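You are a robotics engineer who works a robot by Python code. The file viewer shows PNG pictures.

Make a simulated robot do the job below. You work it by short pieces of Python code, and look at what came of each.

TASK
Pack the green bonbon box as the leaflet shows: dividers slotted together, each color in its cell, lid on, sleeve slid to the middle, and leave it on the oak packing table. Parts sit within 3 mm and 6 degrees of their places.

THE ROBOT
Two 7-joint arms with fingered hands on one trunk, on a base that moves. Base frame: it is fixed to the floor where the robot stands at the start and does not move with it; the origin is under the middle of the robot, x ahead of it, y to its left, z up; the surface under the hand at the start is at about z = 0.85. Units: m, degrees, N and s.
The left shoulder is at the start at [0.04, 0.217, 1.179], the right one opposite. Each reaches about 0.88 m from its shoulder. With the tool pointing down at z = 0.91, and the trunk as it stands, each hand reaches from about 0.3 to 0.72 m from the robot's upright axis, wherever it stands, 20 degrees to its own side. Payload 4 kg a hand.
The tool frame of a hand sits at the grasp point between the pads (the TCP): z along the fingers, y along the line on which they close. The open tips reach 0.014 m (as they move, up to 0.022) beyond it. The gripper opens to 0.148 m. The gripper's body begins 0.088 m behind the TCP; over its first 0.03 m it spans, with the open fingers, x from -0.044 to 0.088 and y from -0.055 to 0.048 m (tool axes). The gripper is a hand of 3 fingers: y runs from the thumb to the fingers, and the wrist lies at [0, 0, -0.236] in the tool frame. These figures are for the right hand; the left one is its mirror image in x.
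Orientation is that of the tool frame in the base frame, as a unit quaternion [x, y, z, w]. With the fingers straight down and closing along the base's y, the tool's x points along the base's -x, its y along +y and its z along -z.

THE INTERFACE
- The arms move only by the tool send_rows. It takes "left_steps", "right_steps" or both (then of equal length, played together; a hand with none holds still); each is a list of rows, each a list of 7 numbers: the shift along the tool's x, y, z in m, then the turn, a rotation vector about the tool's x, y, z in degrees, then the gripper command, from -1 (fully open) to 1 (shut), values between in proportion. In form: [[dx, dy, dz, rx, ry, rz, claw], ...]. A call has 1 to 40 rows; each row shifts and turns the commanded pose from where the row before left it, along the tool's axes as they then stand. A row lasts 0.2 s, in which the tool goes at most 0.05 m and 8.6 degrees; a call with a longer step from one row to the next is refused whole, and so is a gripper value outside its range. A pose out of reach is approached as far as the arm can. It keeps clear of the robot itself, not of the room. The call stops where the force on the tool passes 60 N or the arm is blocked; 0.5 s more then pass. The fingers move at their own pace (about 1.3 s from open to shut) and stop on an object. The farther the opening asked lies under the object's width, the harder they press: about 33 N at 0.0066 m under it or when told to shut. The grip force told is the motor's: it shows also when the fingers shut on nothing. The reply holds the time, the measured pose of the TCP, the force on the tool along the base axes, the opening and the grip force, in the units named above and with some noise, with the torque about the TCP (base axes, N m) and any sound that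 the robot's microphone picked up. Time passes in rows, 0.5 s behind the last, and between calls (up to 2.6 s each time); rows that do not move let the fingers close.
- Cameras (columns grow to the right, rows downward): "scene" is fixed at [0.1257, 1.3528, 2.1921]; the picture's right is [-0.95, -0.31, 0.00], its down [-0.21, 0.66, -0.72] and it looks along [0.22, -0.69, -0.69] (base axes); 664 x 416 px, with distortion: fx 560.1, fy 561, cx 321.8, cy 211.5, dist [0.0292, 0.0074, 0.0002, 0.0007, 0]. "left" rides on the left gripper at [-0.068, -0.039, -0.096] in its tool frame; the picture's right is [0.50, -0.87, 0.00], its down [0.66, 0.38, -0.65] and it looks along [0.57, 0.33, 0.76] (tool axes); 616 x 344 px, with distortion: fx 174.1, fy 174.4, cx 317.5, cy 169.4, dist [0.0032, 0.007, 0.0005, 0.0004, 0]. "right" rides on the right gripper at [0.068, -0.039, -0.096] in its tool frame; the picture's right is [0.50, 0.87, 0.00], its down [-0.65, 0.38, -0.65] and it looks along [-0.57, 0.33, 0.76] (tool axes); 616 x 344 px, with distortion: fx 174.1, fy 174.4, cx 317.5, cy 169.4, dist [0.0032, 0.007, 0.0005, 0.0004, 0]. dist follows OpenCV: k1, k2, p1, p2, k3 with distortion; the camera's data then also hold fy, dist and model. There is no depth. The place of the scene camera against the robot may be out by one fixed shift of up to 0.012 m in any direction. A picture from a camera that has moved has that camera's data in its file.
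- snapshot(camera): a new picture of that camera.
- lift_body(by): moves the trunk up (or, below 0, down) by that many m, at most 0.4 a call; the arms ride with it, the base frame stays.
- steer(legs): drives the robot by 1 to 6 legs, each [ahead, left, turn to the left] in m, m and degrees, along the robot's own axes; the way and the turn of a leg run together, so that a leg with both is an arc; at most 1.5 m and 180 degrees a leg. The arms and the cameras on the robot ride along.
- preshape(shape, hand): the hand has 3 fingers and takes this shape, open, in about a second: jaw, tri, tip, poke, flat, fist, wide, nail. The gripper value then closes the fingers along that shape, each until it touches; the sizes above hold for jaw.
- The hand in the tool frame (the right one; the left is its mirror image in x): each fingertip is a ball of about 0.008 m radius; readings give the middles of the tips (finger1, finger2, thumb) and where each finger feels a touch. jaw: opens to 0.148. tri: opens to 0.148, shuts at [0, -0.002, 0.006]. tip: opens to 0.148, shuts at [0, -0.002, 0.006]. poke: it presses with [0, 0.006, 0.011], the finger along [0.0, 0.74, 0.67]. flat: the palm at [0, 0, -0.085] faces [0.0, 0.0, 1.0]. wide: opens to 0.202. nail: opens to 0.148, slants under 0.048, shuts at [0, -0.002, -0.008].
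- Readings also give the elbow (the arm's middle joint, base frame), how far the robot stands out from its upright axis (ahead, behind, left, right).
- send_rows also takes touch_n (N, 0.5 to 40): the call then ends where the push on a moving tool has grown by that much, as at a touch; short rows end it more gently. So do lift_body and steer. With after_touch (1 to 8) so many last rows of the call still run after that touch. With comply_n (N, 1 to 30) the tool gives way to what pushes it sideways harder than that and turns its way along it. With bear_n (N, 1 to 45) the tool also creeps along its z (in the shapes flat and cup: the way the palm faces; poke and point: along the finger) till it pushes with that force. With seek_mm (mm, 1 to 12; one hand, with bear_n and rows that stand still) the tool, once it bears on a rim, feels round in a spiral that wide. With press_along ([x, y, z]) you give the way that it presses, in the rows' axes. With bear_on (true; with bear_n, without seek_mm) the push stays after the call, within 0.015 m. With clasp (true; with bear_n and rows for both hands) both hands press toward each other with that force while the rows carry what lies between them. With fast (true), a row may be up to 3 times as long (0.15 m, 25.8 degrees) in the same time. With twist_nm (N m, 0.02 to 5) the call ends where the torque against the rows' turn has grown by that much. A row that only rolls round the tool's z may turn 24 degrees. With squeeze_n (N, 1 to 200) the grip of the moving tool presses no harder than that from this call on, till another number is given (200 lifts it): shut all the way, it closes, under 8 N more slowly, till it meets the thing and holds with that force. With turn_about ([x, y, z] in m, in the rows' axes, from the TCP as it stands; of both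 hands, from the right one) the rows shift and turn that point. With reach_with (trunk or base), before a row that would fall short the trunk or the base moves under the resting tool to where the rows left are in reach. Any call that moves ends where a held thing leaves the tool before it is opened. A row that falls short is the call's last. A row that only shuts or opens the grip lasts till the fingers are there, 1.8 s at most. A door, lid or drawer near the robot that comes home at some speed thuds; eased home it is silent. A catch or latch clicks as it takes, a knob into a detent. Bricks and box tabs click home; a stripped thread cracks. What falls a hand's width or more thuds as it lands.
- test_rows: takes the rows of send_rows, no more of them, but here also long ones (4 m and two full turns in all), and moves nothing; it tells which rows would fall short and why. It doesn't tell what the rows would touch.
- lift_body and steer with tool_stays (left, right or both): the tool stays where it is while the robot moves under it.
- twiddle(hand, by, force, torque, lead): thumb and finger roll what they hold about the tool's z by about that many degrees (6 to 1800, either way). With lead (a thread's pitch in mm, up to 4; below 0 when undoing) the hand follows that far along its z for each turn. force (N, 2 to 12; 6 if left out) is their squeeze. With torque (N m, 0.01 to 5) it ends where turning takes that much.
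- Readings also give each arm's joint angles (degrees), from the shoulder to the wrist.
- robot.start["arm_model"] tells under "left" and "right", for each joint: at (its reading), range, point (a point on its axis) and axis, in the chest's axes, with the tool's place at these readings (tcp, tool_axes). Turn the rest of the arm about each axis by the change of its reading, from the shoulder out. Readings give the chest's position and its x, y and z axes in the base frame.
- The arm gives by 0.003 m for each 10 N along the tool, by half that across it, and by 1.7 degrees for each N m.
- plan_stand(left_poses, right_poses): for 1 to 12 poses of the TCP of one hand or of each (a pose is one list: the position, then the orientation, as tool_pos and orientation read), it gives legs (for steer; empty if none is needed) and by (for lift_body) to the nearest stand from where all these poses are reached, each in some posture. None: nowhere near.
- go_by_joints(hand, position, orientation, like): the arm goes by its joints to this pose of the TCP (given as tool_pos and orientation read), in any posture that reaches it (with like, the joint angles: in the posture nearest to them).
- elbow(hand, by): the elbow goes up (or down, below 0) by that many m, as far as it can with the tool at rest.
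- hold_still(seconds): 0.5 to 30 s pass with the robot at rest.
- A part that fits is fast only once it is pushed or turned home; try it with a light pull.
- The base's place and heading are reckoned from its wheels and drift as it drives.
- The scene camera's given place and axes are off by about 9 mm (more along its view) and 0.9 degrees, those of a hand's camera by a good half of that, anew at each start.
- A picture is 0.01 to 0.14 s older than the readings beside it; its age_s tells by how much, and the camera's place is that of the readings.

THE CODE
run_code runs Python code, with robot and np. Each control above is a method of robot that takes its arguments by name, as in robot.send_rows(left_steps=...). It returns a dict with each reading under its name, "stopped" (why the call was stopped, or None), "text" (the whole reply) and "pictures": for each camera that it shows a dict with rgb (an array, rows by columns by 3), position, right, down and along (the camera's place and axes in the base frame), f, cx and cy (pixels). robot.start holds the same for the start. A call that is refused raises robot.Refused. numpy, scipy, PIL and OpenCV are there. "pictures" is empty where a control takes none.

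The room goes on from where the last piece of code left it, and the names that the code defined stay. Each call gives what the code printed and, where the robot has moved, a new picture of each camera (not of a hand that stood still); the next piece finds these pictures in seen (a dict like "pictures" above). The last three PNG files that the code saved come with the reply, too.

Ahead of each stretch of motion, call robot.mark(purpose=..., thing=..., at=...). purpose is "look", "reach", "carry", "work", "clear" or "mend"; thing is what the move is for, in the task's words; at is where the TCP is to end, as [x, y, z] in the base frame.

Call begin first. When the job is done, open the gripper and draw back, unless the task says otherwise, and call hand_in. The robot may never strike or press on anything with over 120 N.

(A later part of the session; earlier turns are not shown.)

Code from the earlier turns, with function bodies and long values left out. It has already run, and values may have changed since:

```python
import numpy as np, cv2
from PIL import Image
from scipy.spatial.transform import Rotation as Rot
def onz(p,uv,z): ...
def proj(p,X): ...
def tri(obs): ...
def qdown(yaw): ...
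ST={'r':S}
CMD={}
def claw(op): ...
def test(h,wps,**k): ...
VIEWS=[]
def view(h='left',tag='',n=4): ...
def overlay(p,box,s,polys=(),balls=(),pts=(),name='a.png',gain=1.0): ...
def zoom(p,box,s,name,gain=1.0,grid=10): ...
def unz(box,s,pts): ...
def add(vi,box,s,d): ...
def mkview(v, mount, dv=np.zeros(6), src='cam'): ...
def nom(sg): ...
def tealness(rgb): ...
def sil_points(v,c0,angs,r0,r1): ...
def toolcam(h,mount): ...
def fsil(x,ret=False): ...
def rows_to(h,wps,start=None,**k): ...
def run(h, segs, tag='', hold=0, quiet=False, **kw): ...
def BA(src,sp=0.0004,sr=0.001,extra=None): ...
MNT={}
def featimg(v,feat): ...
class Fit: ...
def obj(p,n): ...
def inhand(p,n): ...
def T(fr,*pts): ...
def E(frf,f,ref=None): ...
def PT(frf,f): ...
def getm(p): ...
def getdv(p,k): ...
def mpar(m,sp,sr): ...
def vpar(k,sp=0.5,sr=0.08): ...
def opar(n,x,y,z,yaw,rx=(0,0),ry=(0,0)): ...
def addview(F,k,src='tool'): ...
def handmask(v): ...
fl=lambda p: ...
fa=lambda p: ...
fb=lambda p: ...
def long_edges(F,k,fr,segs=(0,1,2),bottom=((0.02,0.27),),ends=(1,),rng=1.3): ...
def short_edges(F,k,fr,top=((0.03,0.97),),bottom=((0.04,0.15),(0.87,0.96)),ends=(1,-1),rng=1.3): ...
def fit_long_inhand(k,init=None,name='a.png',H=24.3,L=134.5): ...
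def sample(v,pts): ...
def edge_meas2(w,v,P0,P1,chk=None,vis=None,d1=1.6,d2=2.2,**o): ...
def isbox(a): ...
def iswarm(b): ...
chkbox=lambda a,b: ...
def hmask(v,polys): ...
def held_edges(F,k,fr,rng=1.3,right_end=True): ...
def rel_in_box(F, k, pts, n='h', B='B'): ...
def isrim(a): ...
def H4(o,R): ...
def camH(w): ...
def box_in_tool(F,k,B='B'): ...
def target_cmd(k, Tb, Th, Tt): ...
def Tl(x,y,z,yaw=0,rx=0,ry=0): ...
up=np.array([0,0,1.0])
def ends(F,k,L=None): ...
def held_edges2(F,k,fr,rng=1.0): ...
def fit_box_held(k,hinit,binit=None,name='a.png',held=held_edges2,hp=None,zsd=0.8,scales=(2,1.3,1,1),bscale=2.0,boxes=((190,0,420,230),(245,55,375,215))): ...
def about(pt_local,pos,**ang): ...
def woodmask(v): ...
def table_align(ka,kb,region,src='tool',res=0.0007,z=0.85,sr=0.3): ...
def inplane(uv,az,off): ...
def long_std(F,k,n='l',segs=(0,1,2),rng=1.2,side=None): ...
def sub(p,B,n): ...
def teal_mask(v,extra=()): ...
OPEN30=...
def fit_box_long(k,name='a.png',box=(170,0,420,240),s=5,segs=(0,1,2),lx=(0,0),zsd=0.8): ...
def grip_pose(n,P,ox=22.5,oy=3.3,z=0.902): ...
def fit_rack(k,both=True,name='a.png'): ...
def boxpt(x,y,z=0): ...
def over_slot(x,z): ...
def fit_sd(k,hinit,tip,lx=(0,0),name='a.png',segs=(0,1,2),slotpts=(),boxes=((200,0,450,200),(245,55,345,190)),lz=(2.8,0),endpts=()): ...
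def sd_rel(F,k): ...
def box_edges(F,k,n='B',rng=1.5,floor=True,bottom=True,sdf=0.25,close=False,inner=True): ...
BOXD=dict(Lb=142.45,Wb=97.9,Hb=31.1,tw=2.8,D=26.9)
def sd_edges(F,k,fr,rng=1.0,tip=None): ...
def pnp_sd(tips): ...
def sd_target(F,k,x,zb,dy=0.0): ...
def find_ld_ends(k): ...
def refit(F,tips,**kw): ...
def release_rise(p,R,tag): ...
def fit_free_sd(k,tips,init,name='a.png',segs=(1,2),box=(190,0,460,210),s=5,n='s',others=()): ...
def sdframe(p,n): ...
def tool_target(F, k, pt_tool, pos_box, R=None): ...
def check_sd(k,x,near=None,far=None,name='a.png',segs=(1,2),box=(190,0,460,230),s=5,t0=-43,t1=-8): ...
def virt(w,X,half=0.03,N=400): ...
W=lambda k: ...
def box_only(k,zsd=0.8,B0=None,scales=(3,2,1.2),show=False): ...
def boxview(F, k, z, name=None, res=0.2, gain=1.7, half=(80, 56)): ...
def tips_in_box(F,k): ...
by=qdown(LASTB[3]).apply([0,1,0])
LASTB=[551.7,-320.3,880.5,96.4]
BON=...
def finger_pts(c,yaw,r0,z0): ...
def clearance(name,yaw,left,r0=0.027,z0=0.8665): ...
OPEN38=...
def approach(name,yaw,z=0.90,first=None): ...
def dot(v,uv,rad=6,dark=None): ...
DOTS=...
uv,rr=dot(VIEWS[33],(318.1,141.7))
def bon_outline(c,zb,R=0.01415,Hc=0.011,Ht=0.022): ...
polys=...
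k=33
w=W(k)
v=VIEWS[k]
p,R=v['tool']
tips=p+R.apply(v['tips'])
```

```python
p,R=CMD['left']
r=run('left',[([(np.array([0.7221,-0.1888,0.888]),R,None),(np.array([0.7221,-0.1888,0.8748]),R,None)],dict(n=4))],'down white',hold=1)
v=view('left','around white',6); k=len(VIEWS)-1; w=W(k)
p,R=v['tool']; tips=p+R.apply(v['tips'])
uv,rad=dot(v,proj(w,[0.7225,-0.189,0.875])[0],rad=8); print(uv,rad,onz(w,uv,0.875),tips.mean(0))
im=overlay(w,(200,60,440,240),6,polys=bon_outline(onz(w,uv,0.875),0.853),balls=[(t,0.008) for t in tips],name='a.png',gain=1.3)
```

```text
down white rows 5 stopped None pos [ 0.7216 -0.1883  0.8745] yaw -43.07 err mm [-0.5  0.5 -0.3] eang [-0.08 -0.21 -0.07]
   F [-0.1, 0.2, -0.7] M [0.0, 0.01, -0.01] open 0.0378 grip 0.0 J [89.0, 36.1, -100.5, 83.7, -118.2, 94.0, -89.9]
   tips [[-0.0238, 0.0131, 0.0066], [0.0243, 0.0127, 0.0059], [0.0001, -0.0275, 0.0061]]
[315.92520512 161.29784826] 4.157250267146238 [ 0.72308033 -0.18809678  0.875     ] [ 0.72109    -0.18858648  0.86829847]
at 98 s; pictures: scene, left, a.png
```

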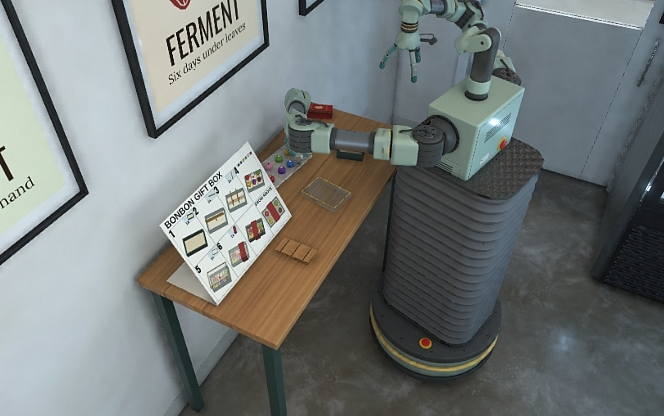

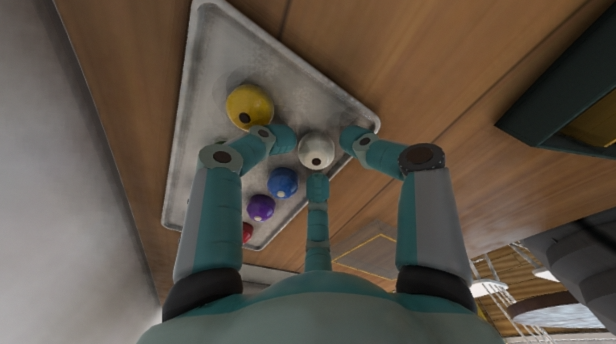

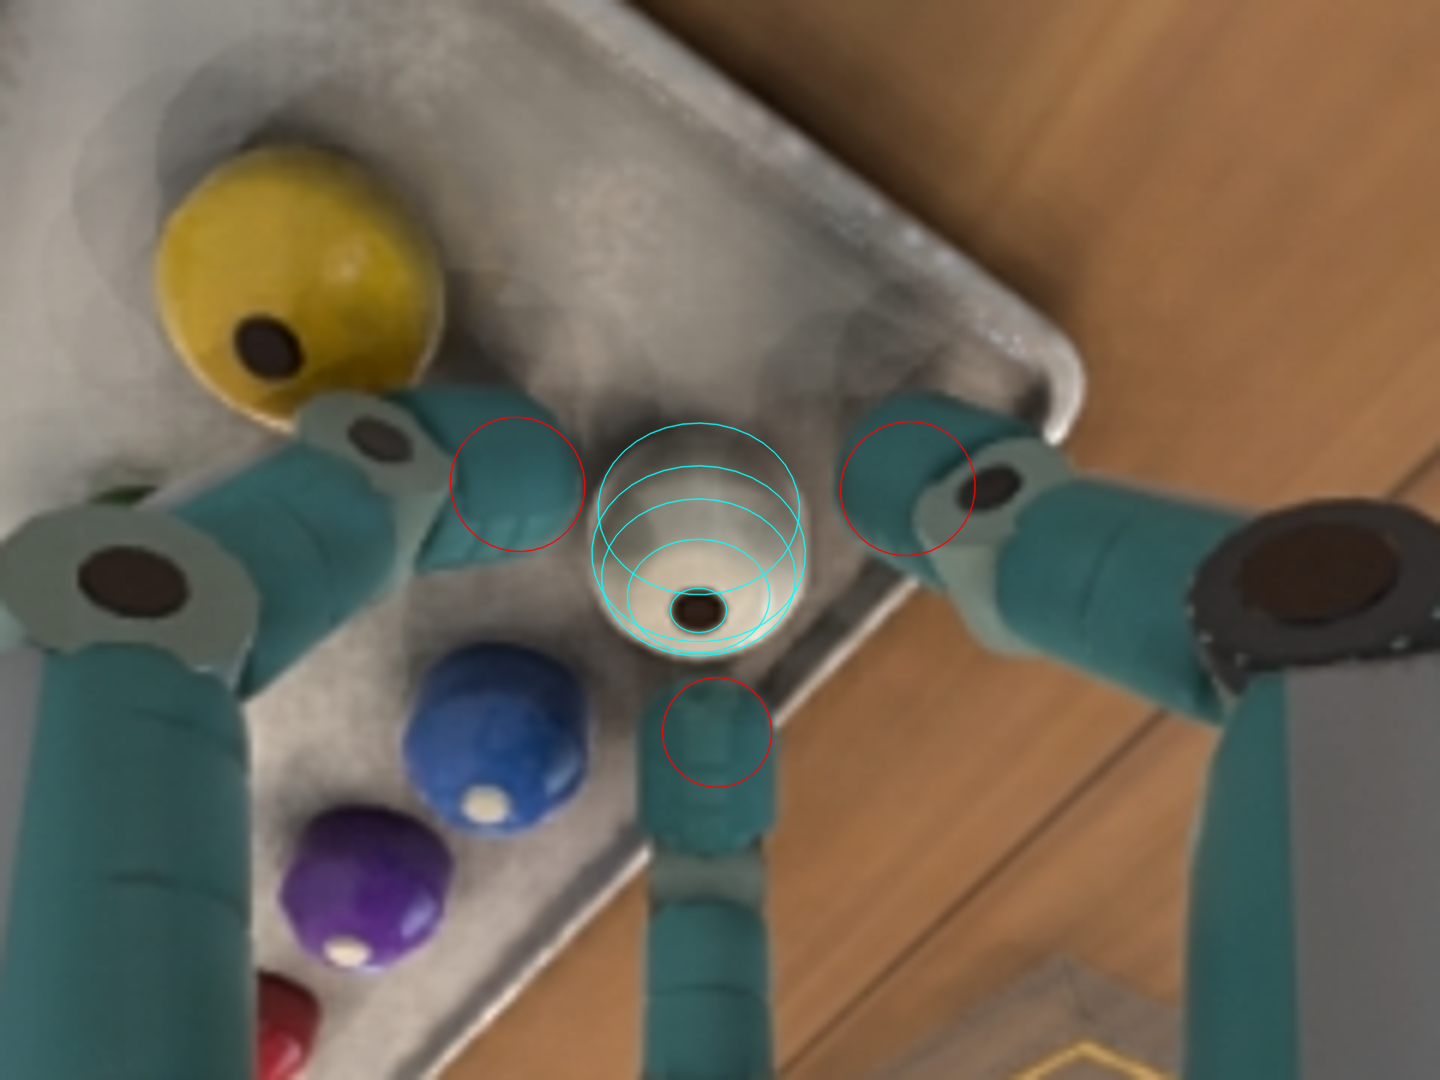

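```python
p,R=CMD['left']
r=run('left',[([(p+np.array([0.0013,0.0003,-0.0012]),R,None)],dict(n=1)),([(None,None,1.0)],dict(n=1))],'close white',hold=1,squeeze_n=4)
print(r['text'])
v=view('left','hold white',6); k=len(VIEWS)-1; w=W(k)
p,R=v['tool']; tips=p+R.apply(v['tips'])
uv,rad=dot(v,proj(w,[0.7225,-0.188,0.875])[0],rad=8); print(uv,rad,onz(w,uv,0.875),tips.mean(0))
im=overlay(w,(200,60,440,240),6,polys=bon_outline(onz(w,uv,0.875),0.853),balls=[(t,0.008) for t in tips],name='a.png',gain=1.3)
```

```text
close white rows 3 stopped None pos [ 0.7227 -0.1877  0.8731] yaw -43.07 err mm [-0.7  0.8 -0.5] eang [ 0.06 -0.15 -0.07]
   F [0.5, 0.1, 0.3] M [0.0, 0.02, 0.02] open 0.0252 grip 4.5 J [88.8, 36.1, -100.5, 83.4, -118.2, 93.8, -90.1]
   tips [[-0.0173, 0.0101, 0.0059], [0.0189, 0.0097, 0.0058], [-0.0002, -0.0214, 0.0064]]
   extra left_mean force [-0.18, 0.09, -0.07]
   extra left_touch [[-0.0123, 0.0057, 0.0067], [0.0133, 0.0073, 0.0061], [0.0002, -0.015, 0.0066]]
   extra right_mean force [0.28, -0.49, -0.46]
t: 99.4
left_tool_pos: [0.7227, -0.1877, 0.8731]
left_orientation: [0.367, 0.93, 0.001, 0.001]
left_wrist_force: [0.5, 0.1, 0.3]
left_mean force: [-0.18, 0.09, -0.07]
left_moment: [0.0, 0.02, 0.02]
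left_opening: 0.0252
left_gripper_force: 4.5
left_shape: jaw
left_fingertips: [[-0.0173, 0.0101, 0.0059], [0.0189, 0.0097, 0.0058], [-0.0002, -0.0214, 0.0064]]
left_touch: [[-0.0123, 0.0057, 0.0067], [0.0133, 0.0073, 0.0061], [0.0002, -0.015, 0.0066]]
left_joint angles: [88.8, 36.1, -100.5, 83.4, -118.2, 93.8, -90.1]
left_elbow: [0.599, 0.0608, 1.1658]
right_tool_pos: [0.4169, -0.5042, 1.1227]
right_orientation: [0.206, 0.978, 0.0, -0.001]
right_wrist_force: [-0.2, -0.5, -0.4]
right_mean force: [0.28, -0.49, -0.46]
right_moment: [0.01, 0.0, -0.04]
right_opening: 0.148
right_gripper_force: 0.0
right_shape: jaw
right_fingertips: [[0.0712, 0.0414, 0.0066], [-0.0713, 0.0409, 0.0053], [0.0002, -0.0815, 0.0065]]
right_joint angles: [105.8, 41.0, -75.3, 113.2, -120.4, 137.4, 115.1]
right_elbow: [0.2314, -0.6967, 1.2672]
left joints allow a turn about the tool's z of: [80.0, -290.0]
trunk travel left (down, up): [-0.352, 0.154]
robot x, y, heading: [0.111, -0.1698, -23.8]
stands out: [0.641, 0.276, 0.482, 0.505]
chest position: [0.1187, -0.1713, 1.1784]
chest axes: [[0.915, -0.4033, -0.0049], [0.4033, 0.9151, 0.0], [0.0045, -0.0019, 1.0]]
[318.15460769 162.23005851] 4.152777690924126 [ 0.72266033 -0.18819263  0.875     ] [ 0.72201054 -0.18776412  0.86706478]
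at 99 s; pictures: scene, left, a.png
```

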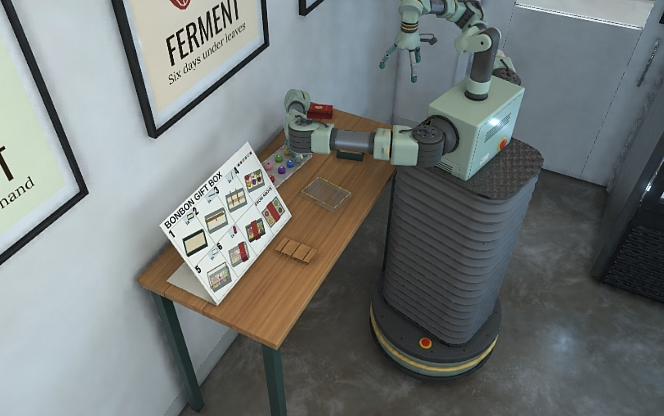

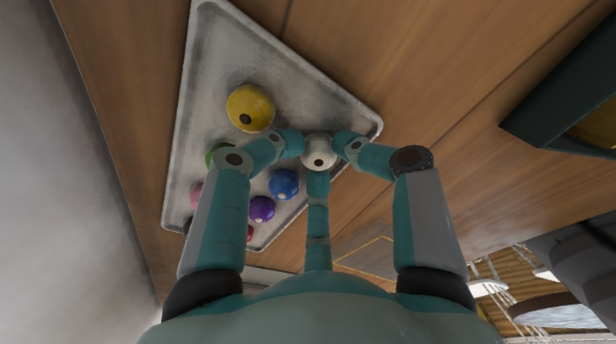

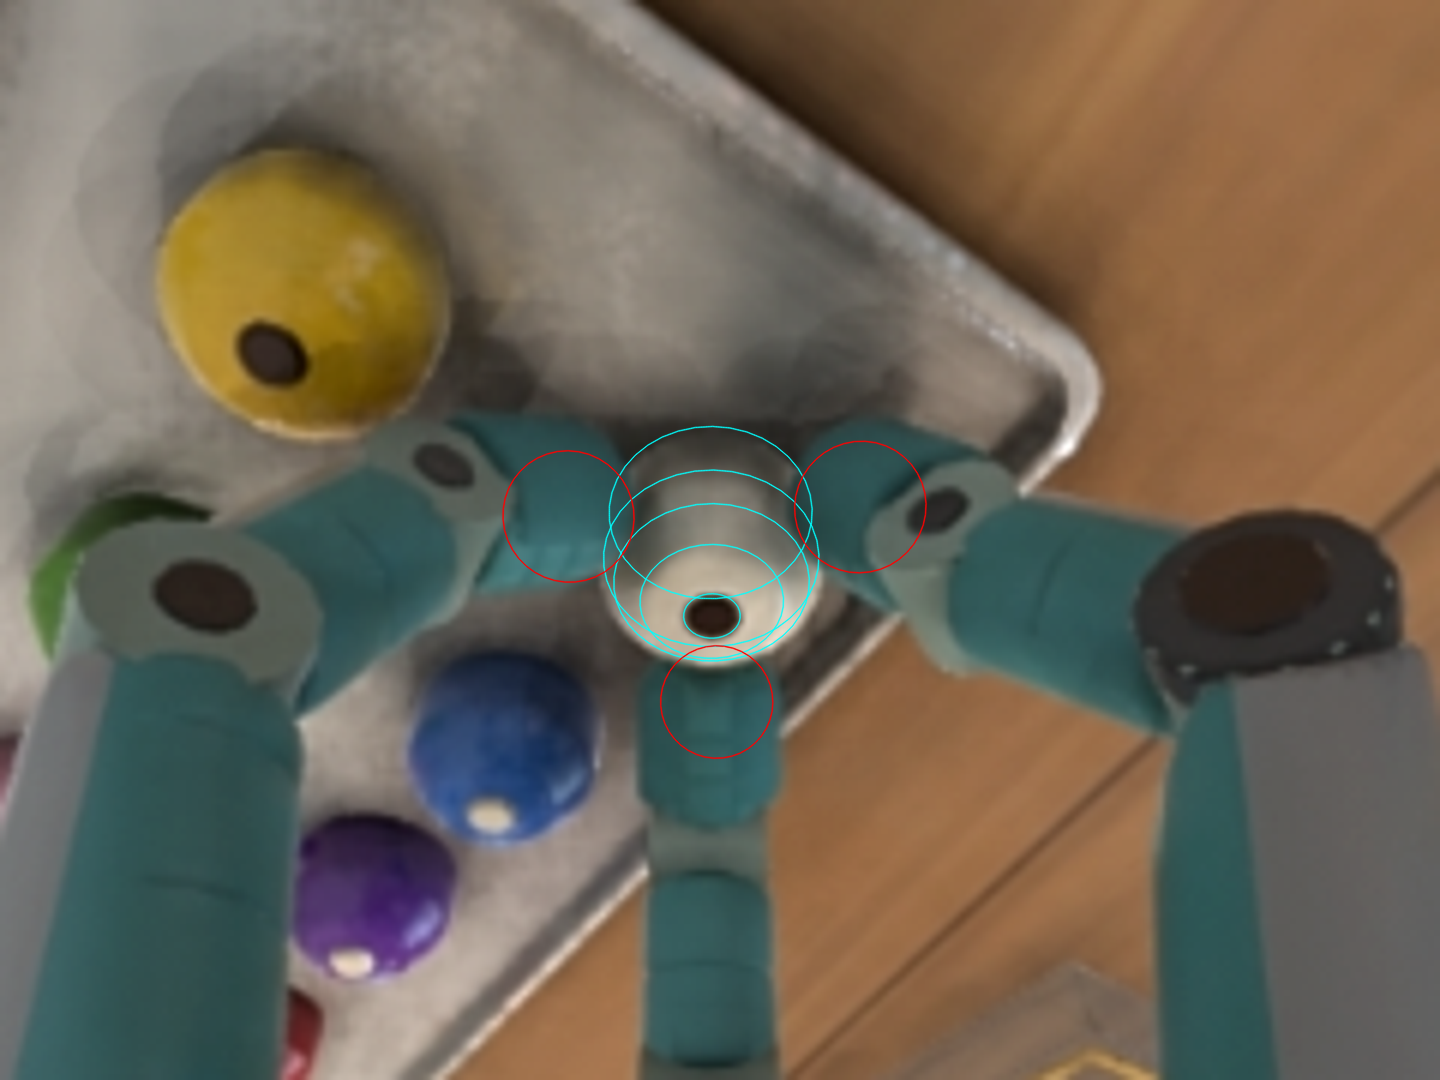

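```python
CELL={'red':(-46.2,-23.6),'white':(0,-23.6),'green':(46.2,-23.6),'yellow':(-46.2,23.6),'purple':(0,23.6),'brown':(46.2,23.6)}
def circ3(P):
    P=np.array(P)[:,:2]; A=2*(P[1:]-P[0]); b=(P[1:]**2).sum(1)-(P[0]**2).sum(); c=np.linalg.solve(A,b); return c,np.linalg.norm(P[0]-c)
HELD={}
def carry(name,yaw,zh=0.908,off=(0,0)):
    p,R=CMD['left']; Rq=qdown(yaw); c,_=circ3(ST['r']['left_fingertips'])
    q=boxpt(*CELL[name])-Rq.apply([c[0],c[1],0]); q[2]=zh; q[:2]+=off
    robot.mark(purpose='carry',thing=name+' bonbon',at=[float(q[0]),float(q[1]),0.897])
    d=q-p; d[2]=0; d/=np.linalg.norm(d)
    Rm=lambda f:R*Rot.from_rotvec((R.inv()*Rq).as_rotvec()*f)
    segs=[([(p+0.008*up,R,None)],dict(n=1)),([(p+0.028*up,R,None)],dict(n=1)),
          ([(np.r_[(p+0.022*d)[:2],0.922],Rm(0.1),None),(np.r_[(q-0.03*d)[:2],0.924],Rm(0.92),None),(q+0.005*up,Rq,None)],dict(step=0.038)),([(q,Rq,None)],dict(n=1))]
    r=run('left',segs,'carry '+name,hold=1)
    v=view('left','over cell '+name,6); v['mask']=hmask(v,OPEN30); return len(VIEWS)-1
print(circ3(ST['r']['left_fingertips']),circ3(ST['r']['left_touch']))
k=carry('white',-68.6)
zoom(VIEWS[k],(0,0,616,344),3,'a.png',1.5,grid=20)
```

```text
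(array([ 0.00068477, -0.00052827]), np.float64(0.020890477242062565)) (array([ 0.00093331, -0.00043302]), np.float64(0.014585423157399493))
carry white rows 11 stopped None pos [ 0.5756 -0.3188  0.9073] yaw -68.72 err mm [-0.3 -0.7 -0.7] eang [-0.22 -0.12 -0.12]
   F [0.0, 0.4, -0.2] M [-0.01, 0.01, -0.02] open 0.0247 grip 4.3 J [91.8, 20.2, -98.8, 99.0, -119.8, 97.7, -85.9]
   tips [[-0.0173, 0.0101, 0.0059], [0.0189, 0.0097, 0.0058], [-0.0002, -0.0214, 0.0064]]
   extra left_touch [[-0.0118, 0.0057, 0.007], [0.0127, 0.0058, 0.0076], [0.0, -0.0146, 0.0074]]
at 103 s; pictures: scene, left, a.png
```

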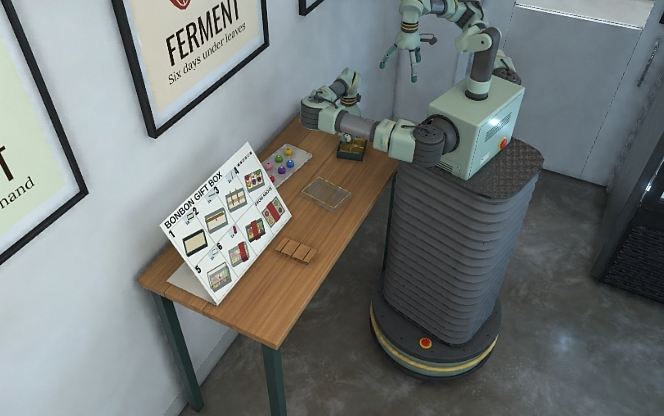

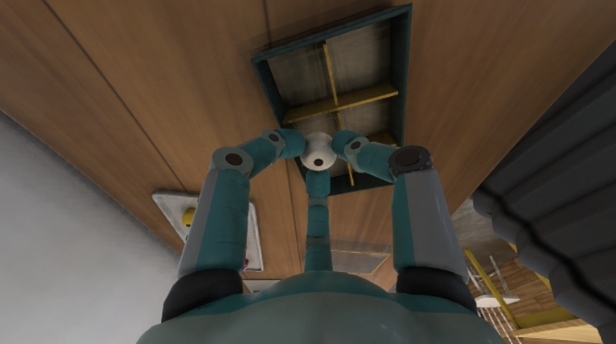

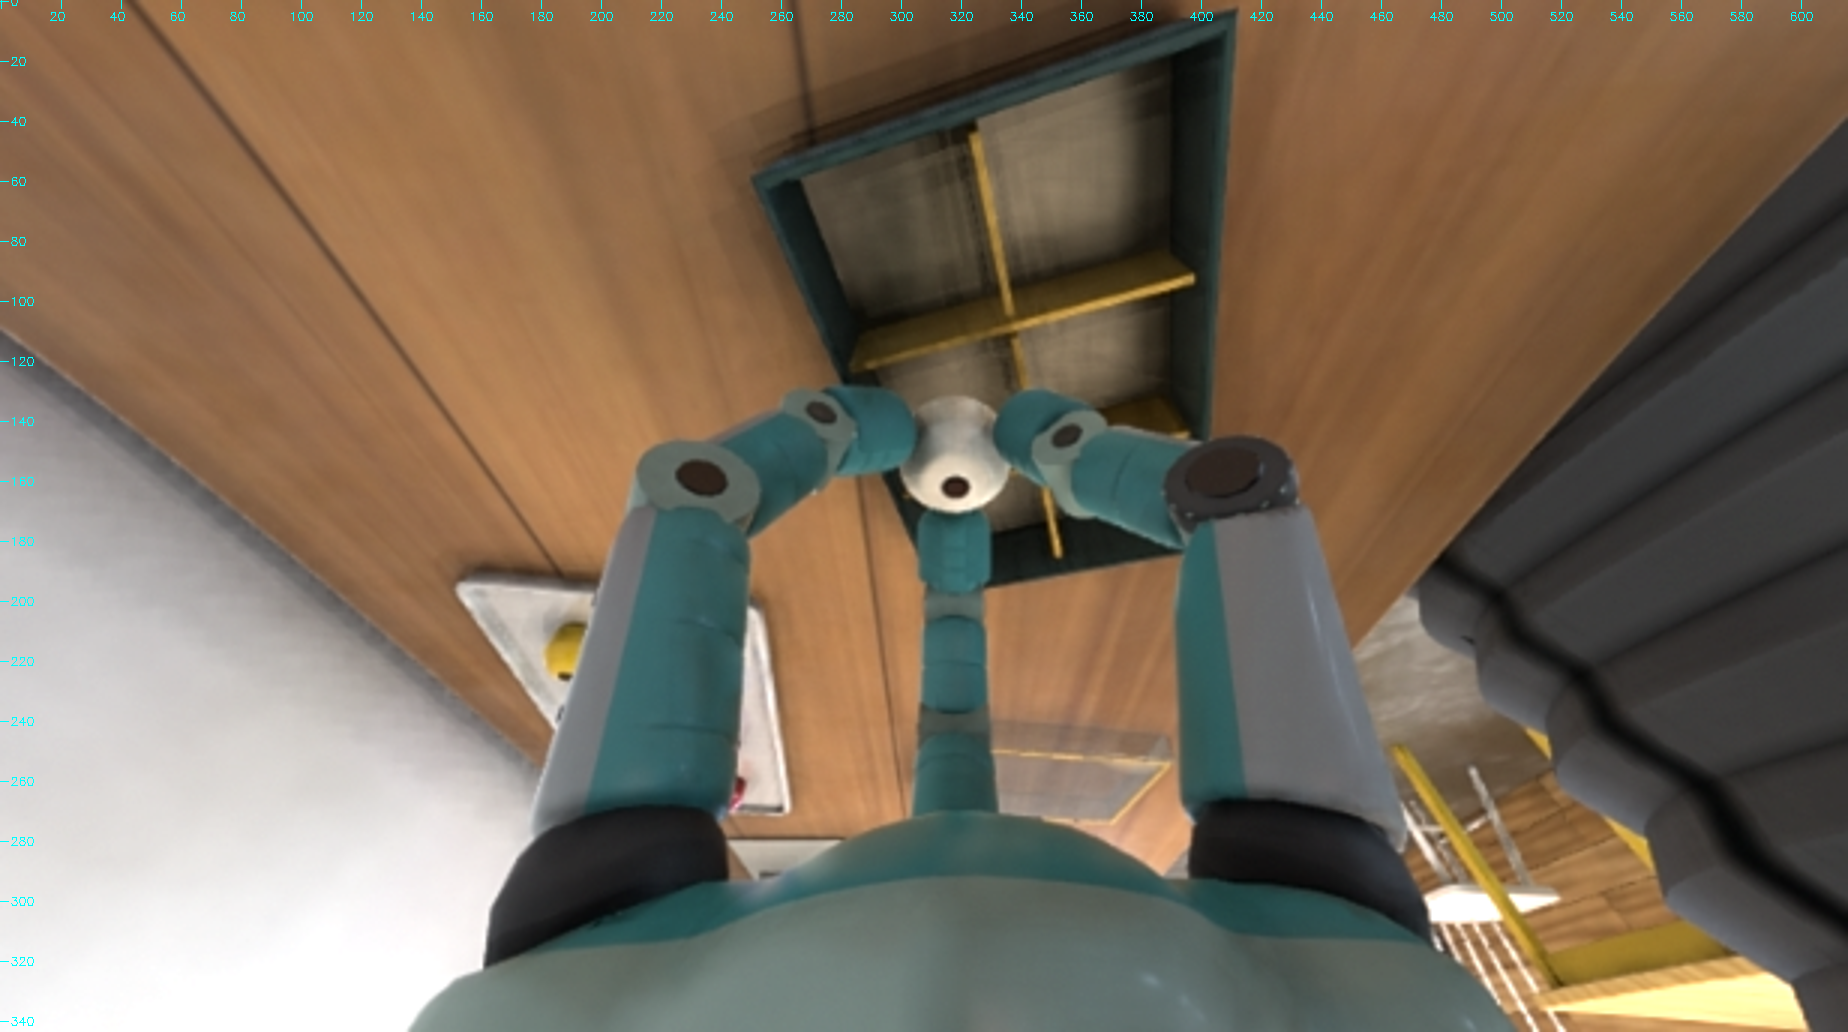

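```python
HOLD=[np.array([(132,344),(158,300),(176,270),(188,220),(206,168),(208,150),(225,143),(240,142),(258,132),(268,126),(292,125),(304,131),(318,128),(332,131),(344,126),(358,130),(370,138),(396,146),(415,141),(432,148),(436,168),(455,220),(472,275),(482,305),(505,344)]),
      ]
def holdmask(v):
    m=hmask(v,HOLD)
    # the two windows between the fingers
    for P_ in ([(253,181),(276,165),(296,163),(301,171),(303,200),(301,268),(247,285),(246,260),(252,215)],[(334,172),(340,164),(352,174),(388,186),(388,215),(392,270),(380,278),(336,268),(333,200)]):
        m&=~hmask(v,[np.array(P_)])
    return m
VIEWS[k]['mask']=holdmask(VIEWS[k])
F=box_only(k,show=True)
print(tips_in_box(F,k))
```

```text
cost 3.1 Bx=552.91(0.39)  By=-320.56(0.23)  Bz=880.17(0.20)  Byaw=96.41(0.10)
[[ 14.7 -36.9 -21.4]
 [-20.2 -27.3 -21.4]
 [  6.3  -2.1 -20.9]]
at 103 s; pictures: none, as the robot has not moved
```

```python
def boxpolys(F):
    o,R=obj(F.p,'B'); X=lambda L:[o+R@(np.array(q)*1e-3) for q in L]; a,b=BOXD['Lb']/2,BOXD['Wb']/2; ai,bi=a-2.8,b-2.8
    rect=lambda a,b,z:[(a,b,z),(-a,b,z),(-a,-b,z),(a,-b,z),(a,b,z)]
    return [(X(rect(a,b,0)),(0,255,255)),(X(rect(ai,bi,26.9)),(255,255,0)),(X([(-67,0,2.9),(67,0,2.9)]),(255,0,255)),(X([(23,-45,2.9),(23,45,2.9)]),(255,0,255)),(X([(-23,-45,2.9),(-23,45,2.9)]),(255,0,255))]
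def held_in_box(F,k,zdot=-0.0019):
    v=VIEWS[k]; tc=toolcam('left',MNT['tool']); c,_=circ3(v['tips']); Ti=np.linalg.inv(box_in_tool(F,k))
    uv,rad=dot(v,proj(tc,[c[0],c[1],zdot])[0],rad=8); d=onz(tc,uv,zdot)
    f=lambda q:((Ti@np.r_[q,1])[:3]*1000).round(1)
    print('circumcentre tool',(c*1000).round(1),'dot tool',(d*1000).round(1),'uv',uv.round(2),'rad %.2f'%rad,'| box: cc',f(np.r_[c,0.006]),'dot',f(d))
    return c,d
c,d=held_in_box(F,k)
w=F.views[k][1](F.p)
im=overlay(w,(220,0,440,210),6,polys=boxpolys(F),name='a.png',gain=1.6)
```

```text
circumcentre tool [ 0.7 -0.5] dot tool [-0.5 -0.4 -1.9] uv [318.05 161.99] rad 4.13 | box: cc [  0.1 -22.  -21.3] dot [  1.2 -22.4 -29.2]
at 103 s; pictures: a.png
```

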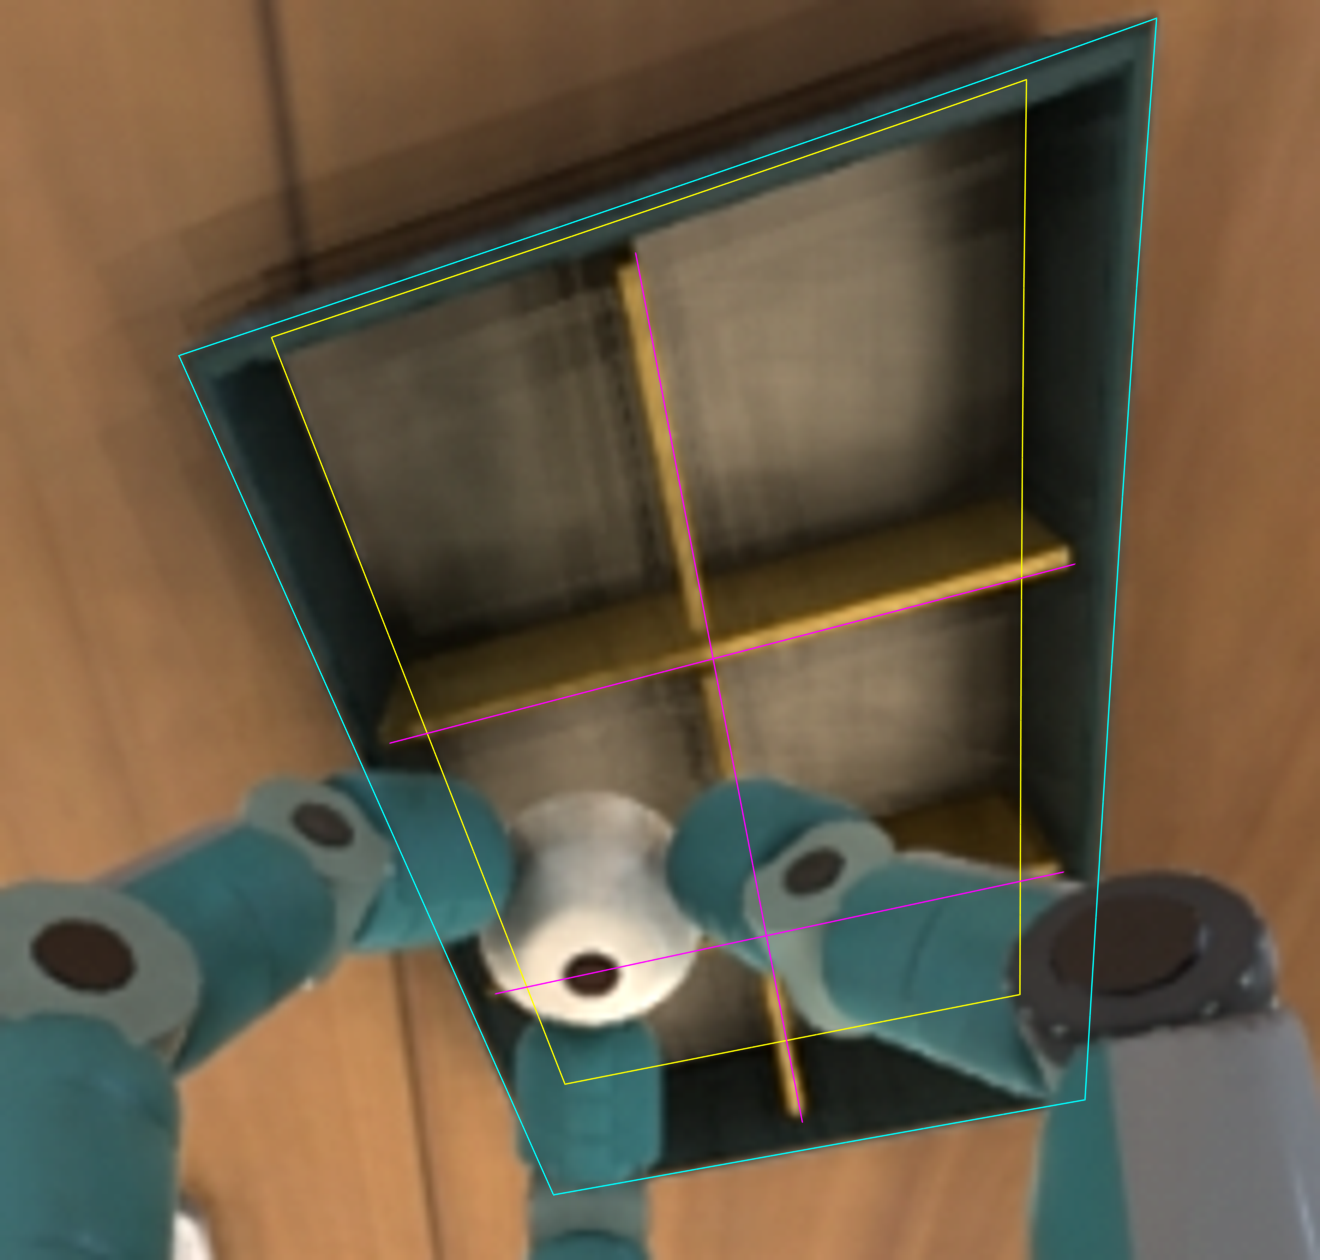

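```python
def lower(name,F,k,c,d,zt=-10.2,tgt=None):
    pt=np.r_[(c+d[:2])/2*1000,6.0]; t=CELL[name] if tgt is None else tgt
    q=tool_target(F,k,pt,(t[0],t[1],zt)); p,R=CMD['left']; print('shift mm',((q-p)*1000).round(1))
    m=q.copy(); m[2]=p[2]+(q[2]-p[2])*0.55; m2=q+0.0015*up
    r=run('left',[([(m,R,None)],dict(n=1)),([(m2,R,None)],dict(n=1)),([(q,R,None)],dict(n=1))],'lower '+name,hold=1)
    v=view('left','in mouth '+name,6); v['mask']=holdmask(v); k=len(VIEWS)-1
    F=box_only(k,show=True); print(tips_in_box(F,k)); c,d=held_in_box(F,k); return F,k,c,d
F,k,c,d=lower('white',F,k,c,d,tgt=(0.3,-23.7))
w=F.views[k][1](F.p)
im=overlay(w,(220,0,440,220),6,polys=boxpolys(F),name='a.png',gain=1.6)
```

```text
shift mm [  1.4   0.5 -11.1]
lower white rows 4 stopped None pos [ 0.5757 -0.319   0.8973] yaw -68.72 err mm [-1.6 -1.4  0.4] eang [-0.22 -0.12 -0.12]
   F [-0.7, 0.1, 0.6] M [0.01, -0.02, 0.02] open 0.0245 grip 4.2 J [90.8, 20.2, -99.2, 98.9, -120.5, 96.8, -85.6]
   tips [[-0.0176, 0.0092, 0.0066], [0.0189, 0.0097, 0.0058], [-0.0002, -0.0214, 0.0064]]
   extra left_touch [[-0.0115, 0.0064, 0.0073], [0.0135, 0.006, 0.0064], [0.0006, -0.0151, 0.0076]]
cost 3.6 Bx=552.72(0.35)  By=-322.00(0.19)  Bz=880.74(0.17)  Byaw=96.40(0.09)
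[[ 14.1 -36.6 -10.1]
 [-21.3 -27.7 -10.8]
 [  5.2  -2.6 -10.2]]
circumcentre tool [ 0.8 -0.6] dot tool [-0.5 -0.7 -1.9] uv [318.41 161.83] rad 4.21 | box: cc [ -1.1 -22.4 -10.6] dot [  0.2 -22.6 -18.5]
at 104 s; pictures: scene, left, a.png
```

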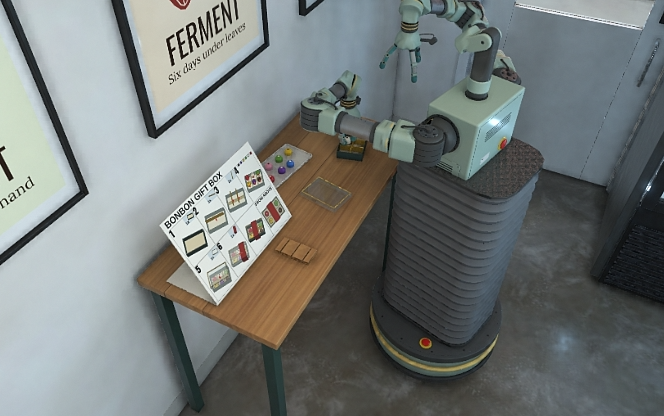

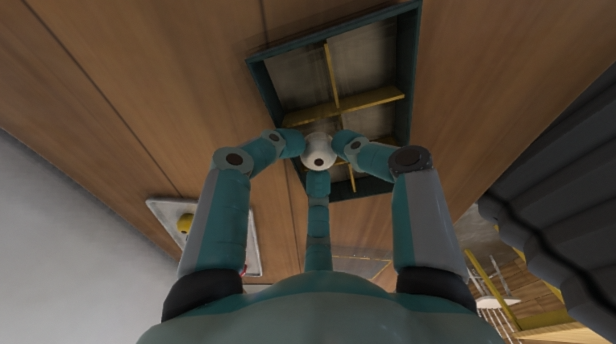

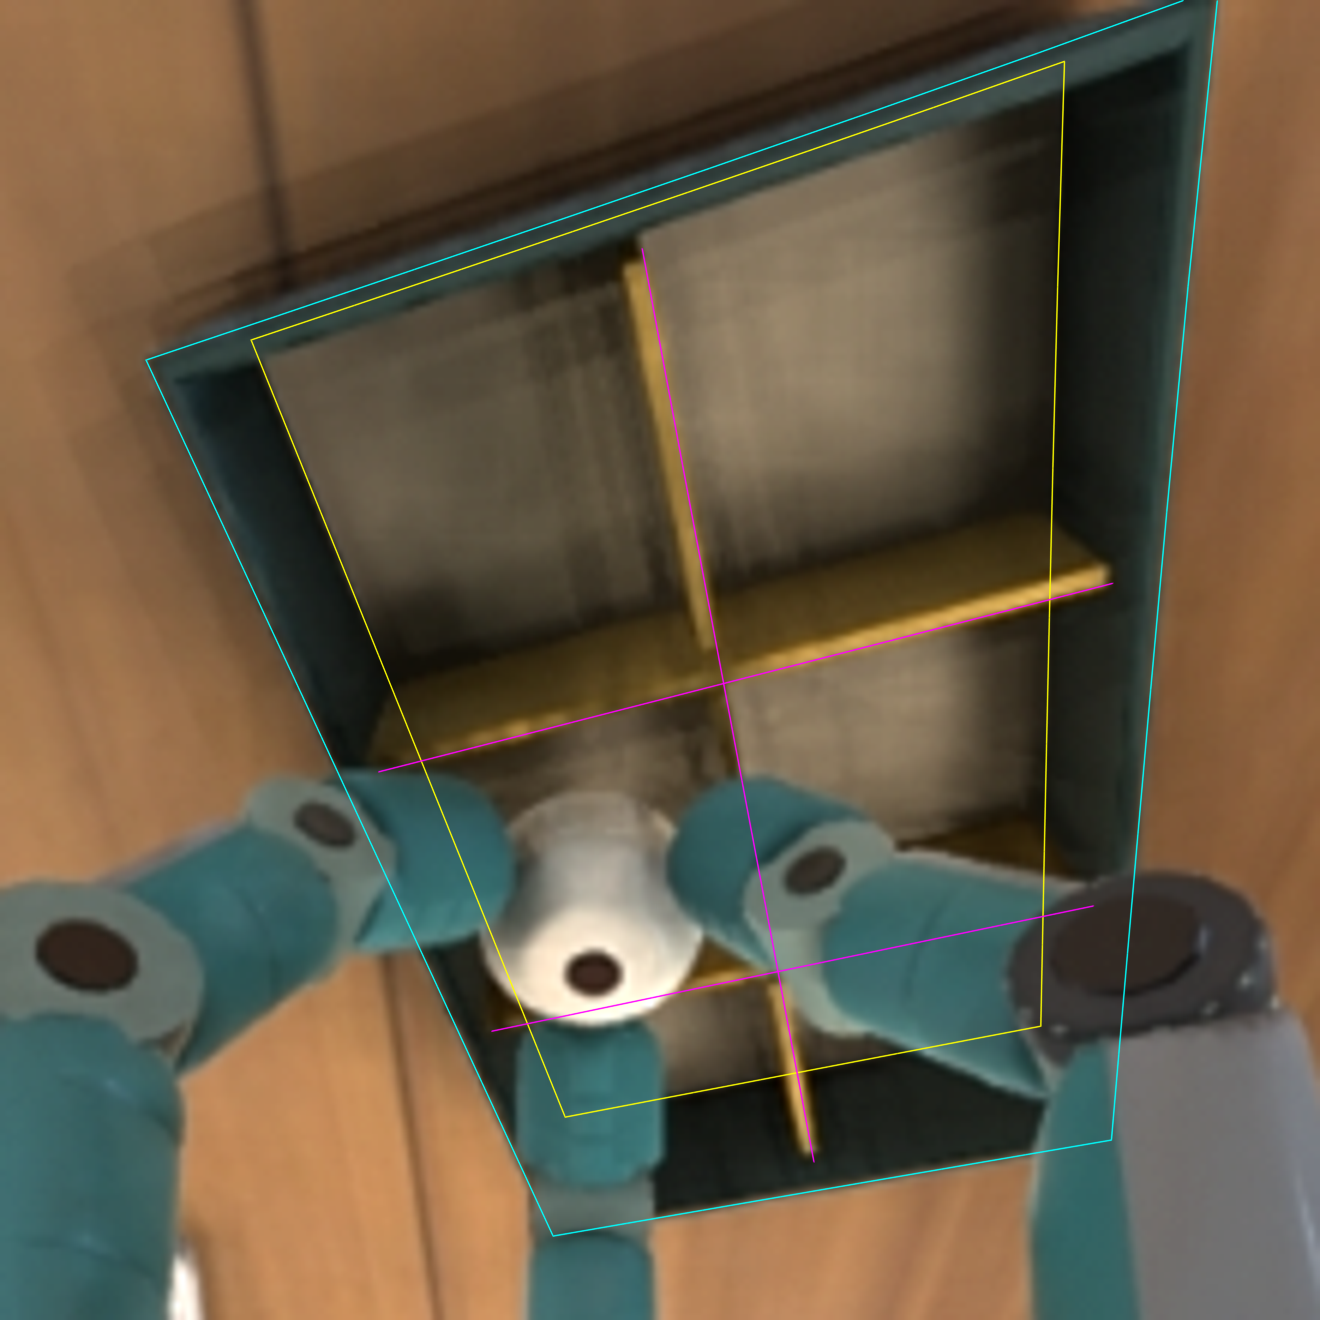

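```python
def release(name,dxy=(0,0),dz=0,op=0.033):
    p,R=CMD['left']; q=p+qdown(LASTB[3]).apply(np.r_[dxy,dz]*1e-3); segs=[]
    if np.abs(np.r_[dxy,dz]).max()>0: segs+=[([(q,R,None)],dict(n=1)),([(q,R,None)],dict(n=1))]
    segs+=[([(q,R,claw(op))],dict(n=1))]
    r=run('left',segs,'release '+name,hold=1)
    v=view('left','released '+name,6); v['mask']=holdmask(v)|hmask(v,OPEN38); k=len(VIEWS)-1
    F=box_only(k,show=True); print(tips_in_box(F,k)); return F,k
F,k=release('white',(0.6,-1.0))
w=F.views[k][1](F.p)
im=overlay(w,(220,0,440,220),6,polys=boxpolys(F),name='a.png',gain=1.6)
```

```text
release white rows 4 stopped None pos [ 0.5758 -0.3183  0.8962] yaw -68.72 err mm [-2.5 -0.2 -0.7] eang [-0.22 -0.12 -0.12]
   F [-0.6, 0.4, -0.9] M [0.0, 0.0, 0.01] open 0.0326 grip 0.1 J [90.7, 20.1, -99.3, 98.5, -120.5, 96.7, -85.8]
   tips [[-0.0213, 0.0118, 0.0064], [0.0209, 0.0123, 0.0046], [0.0, -0.0243, 0.0064]]
   extra left_mean force [0.01, 0.08, -0.03]
   extra right_mean force [0.14, 0.1, 0.15]
cost 2.6 Bx=551.51(0.34)  By=-320.91(0.18)  Bz=880.43(0.16)  Byaw=96.42(0.09)
[[ 17.7 -41.3  -9.5]
 [-23.3 -31.  -11.1]
 [  6.3  -1.   -9.4]]
at 105 s; pictures: scene, left, a.png
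```

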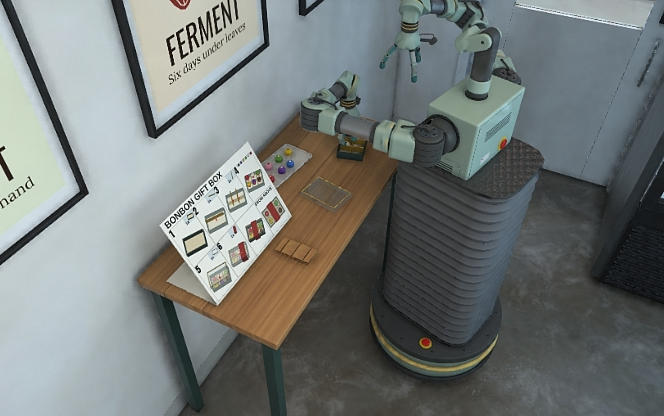

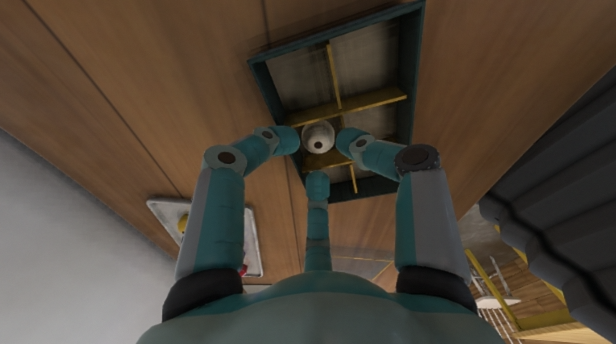

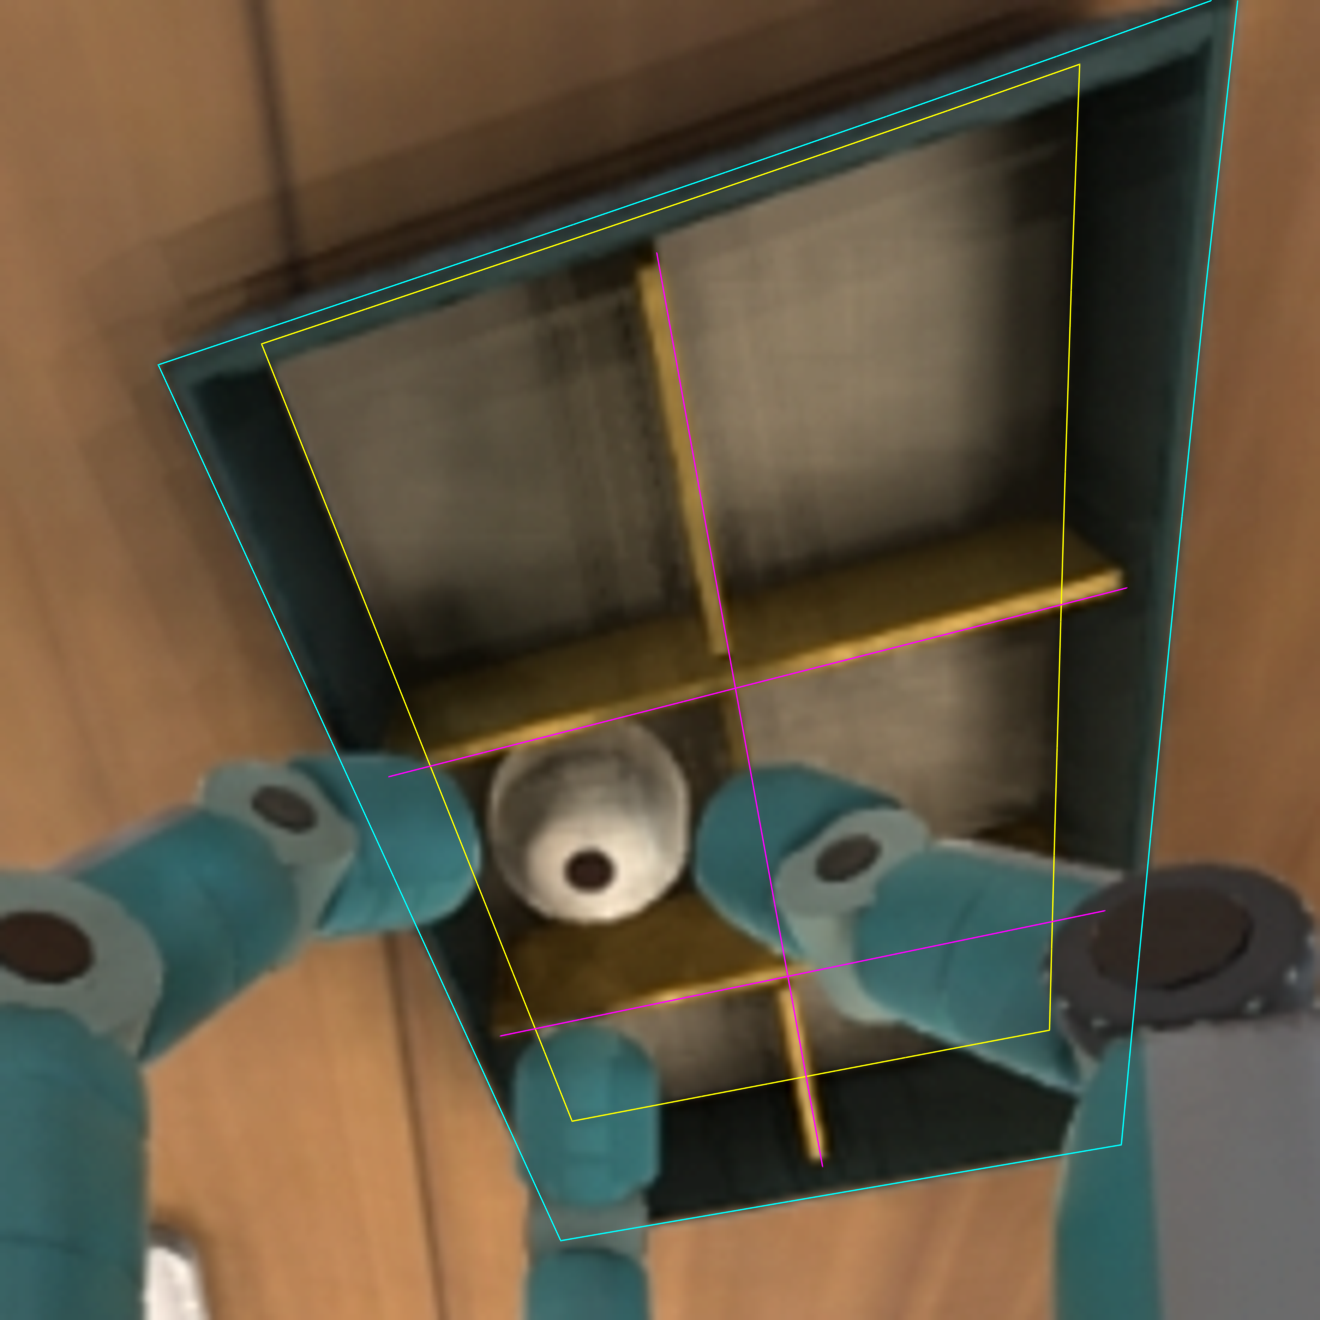

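```python
def bon_in_box(F,k,name,rad=7,guess=None,zd=4.9):
    w=F.views[k][1](F.p); o,R=obj(F.p,'B'); g=CELL[name] if guess is None else guess
    uv0=proj(w,o+R@(np.r_[g,zd]*1e-3))[0]; uv,r_=dot(VIEWS[k],uv0,rad=rad)
    X=onz(w,uv,(o+R@np.array([0,0,zd*1e-3]))[2]); b=(R.T@(X-o)*1000)[:2]
    print(name,'uv',uv.round(1),'rad %.2f'%r_,'box',b.round(1),'off',(b-CELL[name]).round(1)); return X,b
X,b=bon_in_box(F,k,'white')
im=overlay(w,(270,90,370,190),12,polys=bon_outline(X,X[2]-0.022),name='a.png',gain=1.6)
```

```text
white uv [317.6 144.7] rad 3.73 box [  1.3 -24.2] off [ 1.3 -0.6]
at 105 s; pictures: a.png
```

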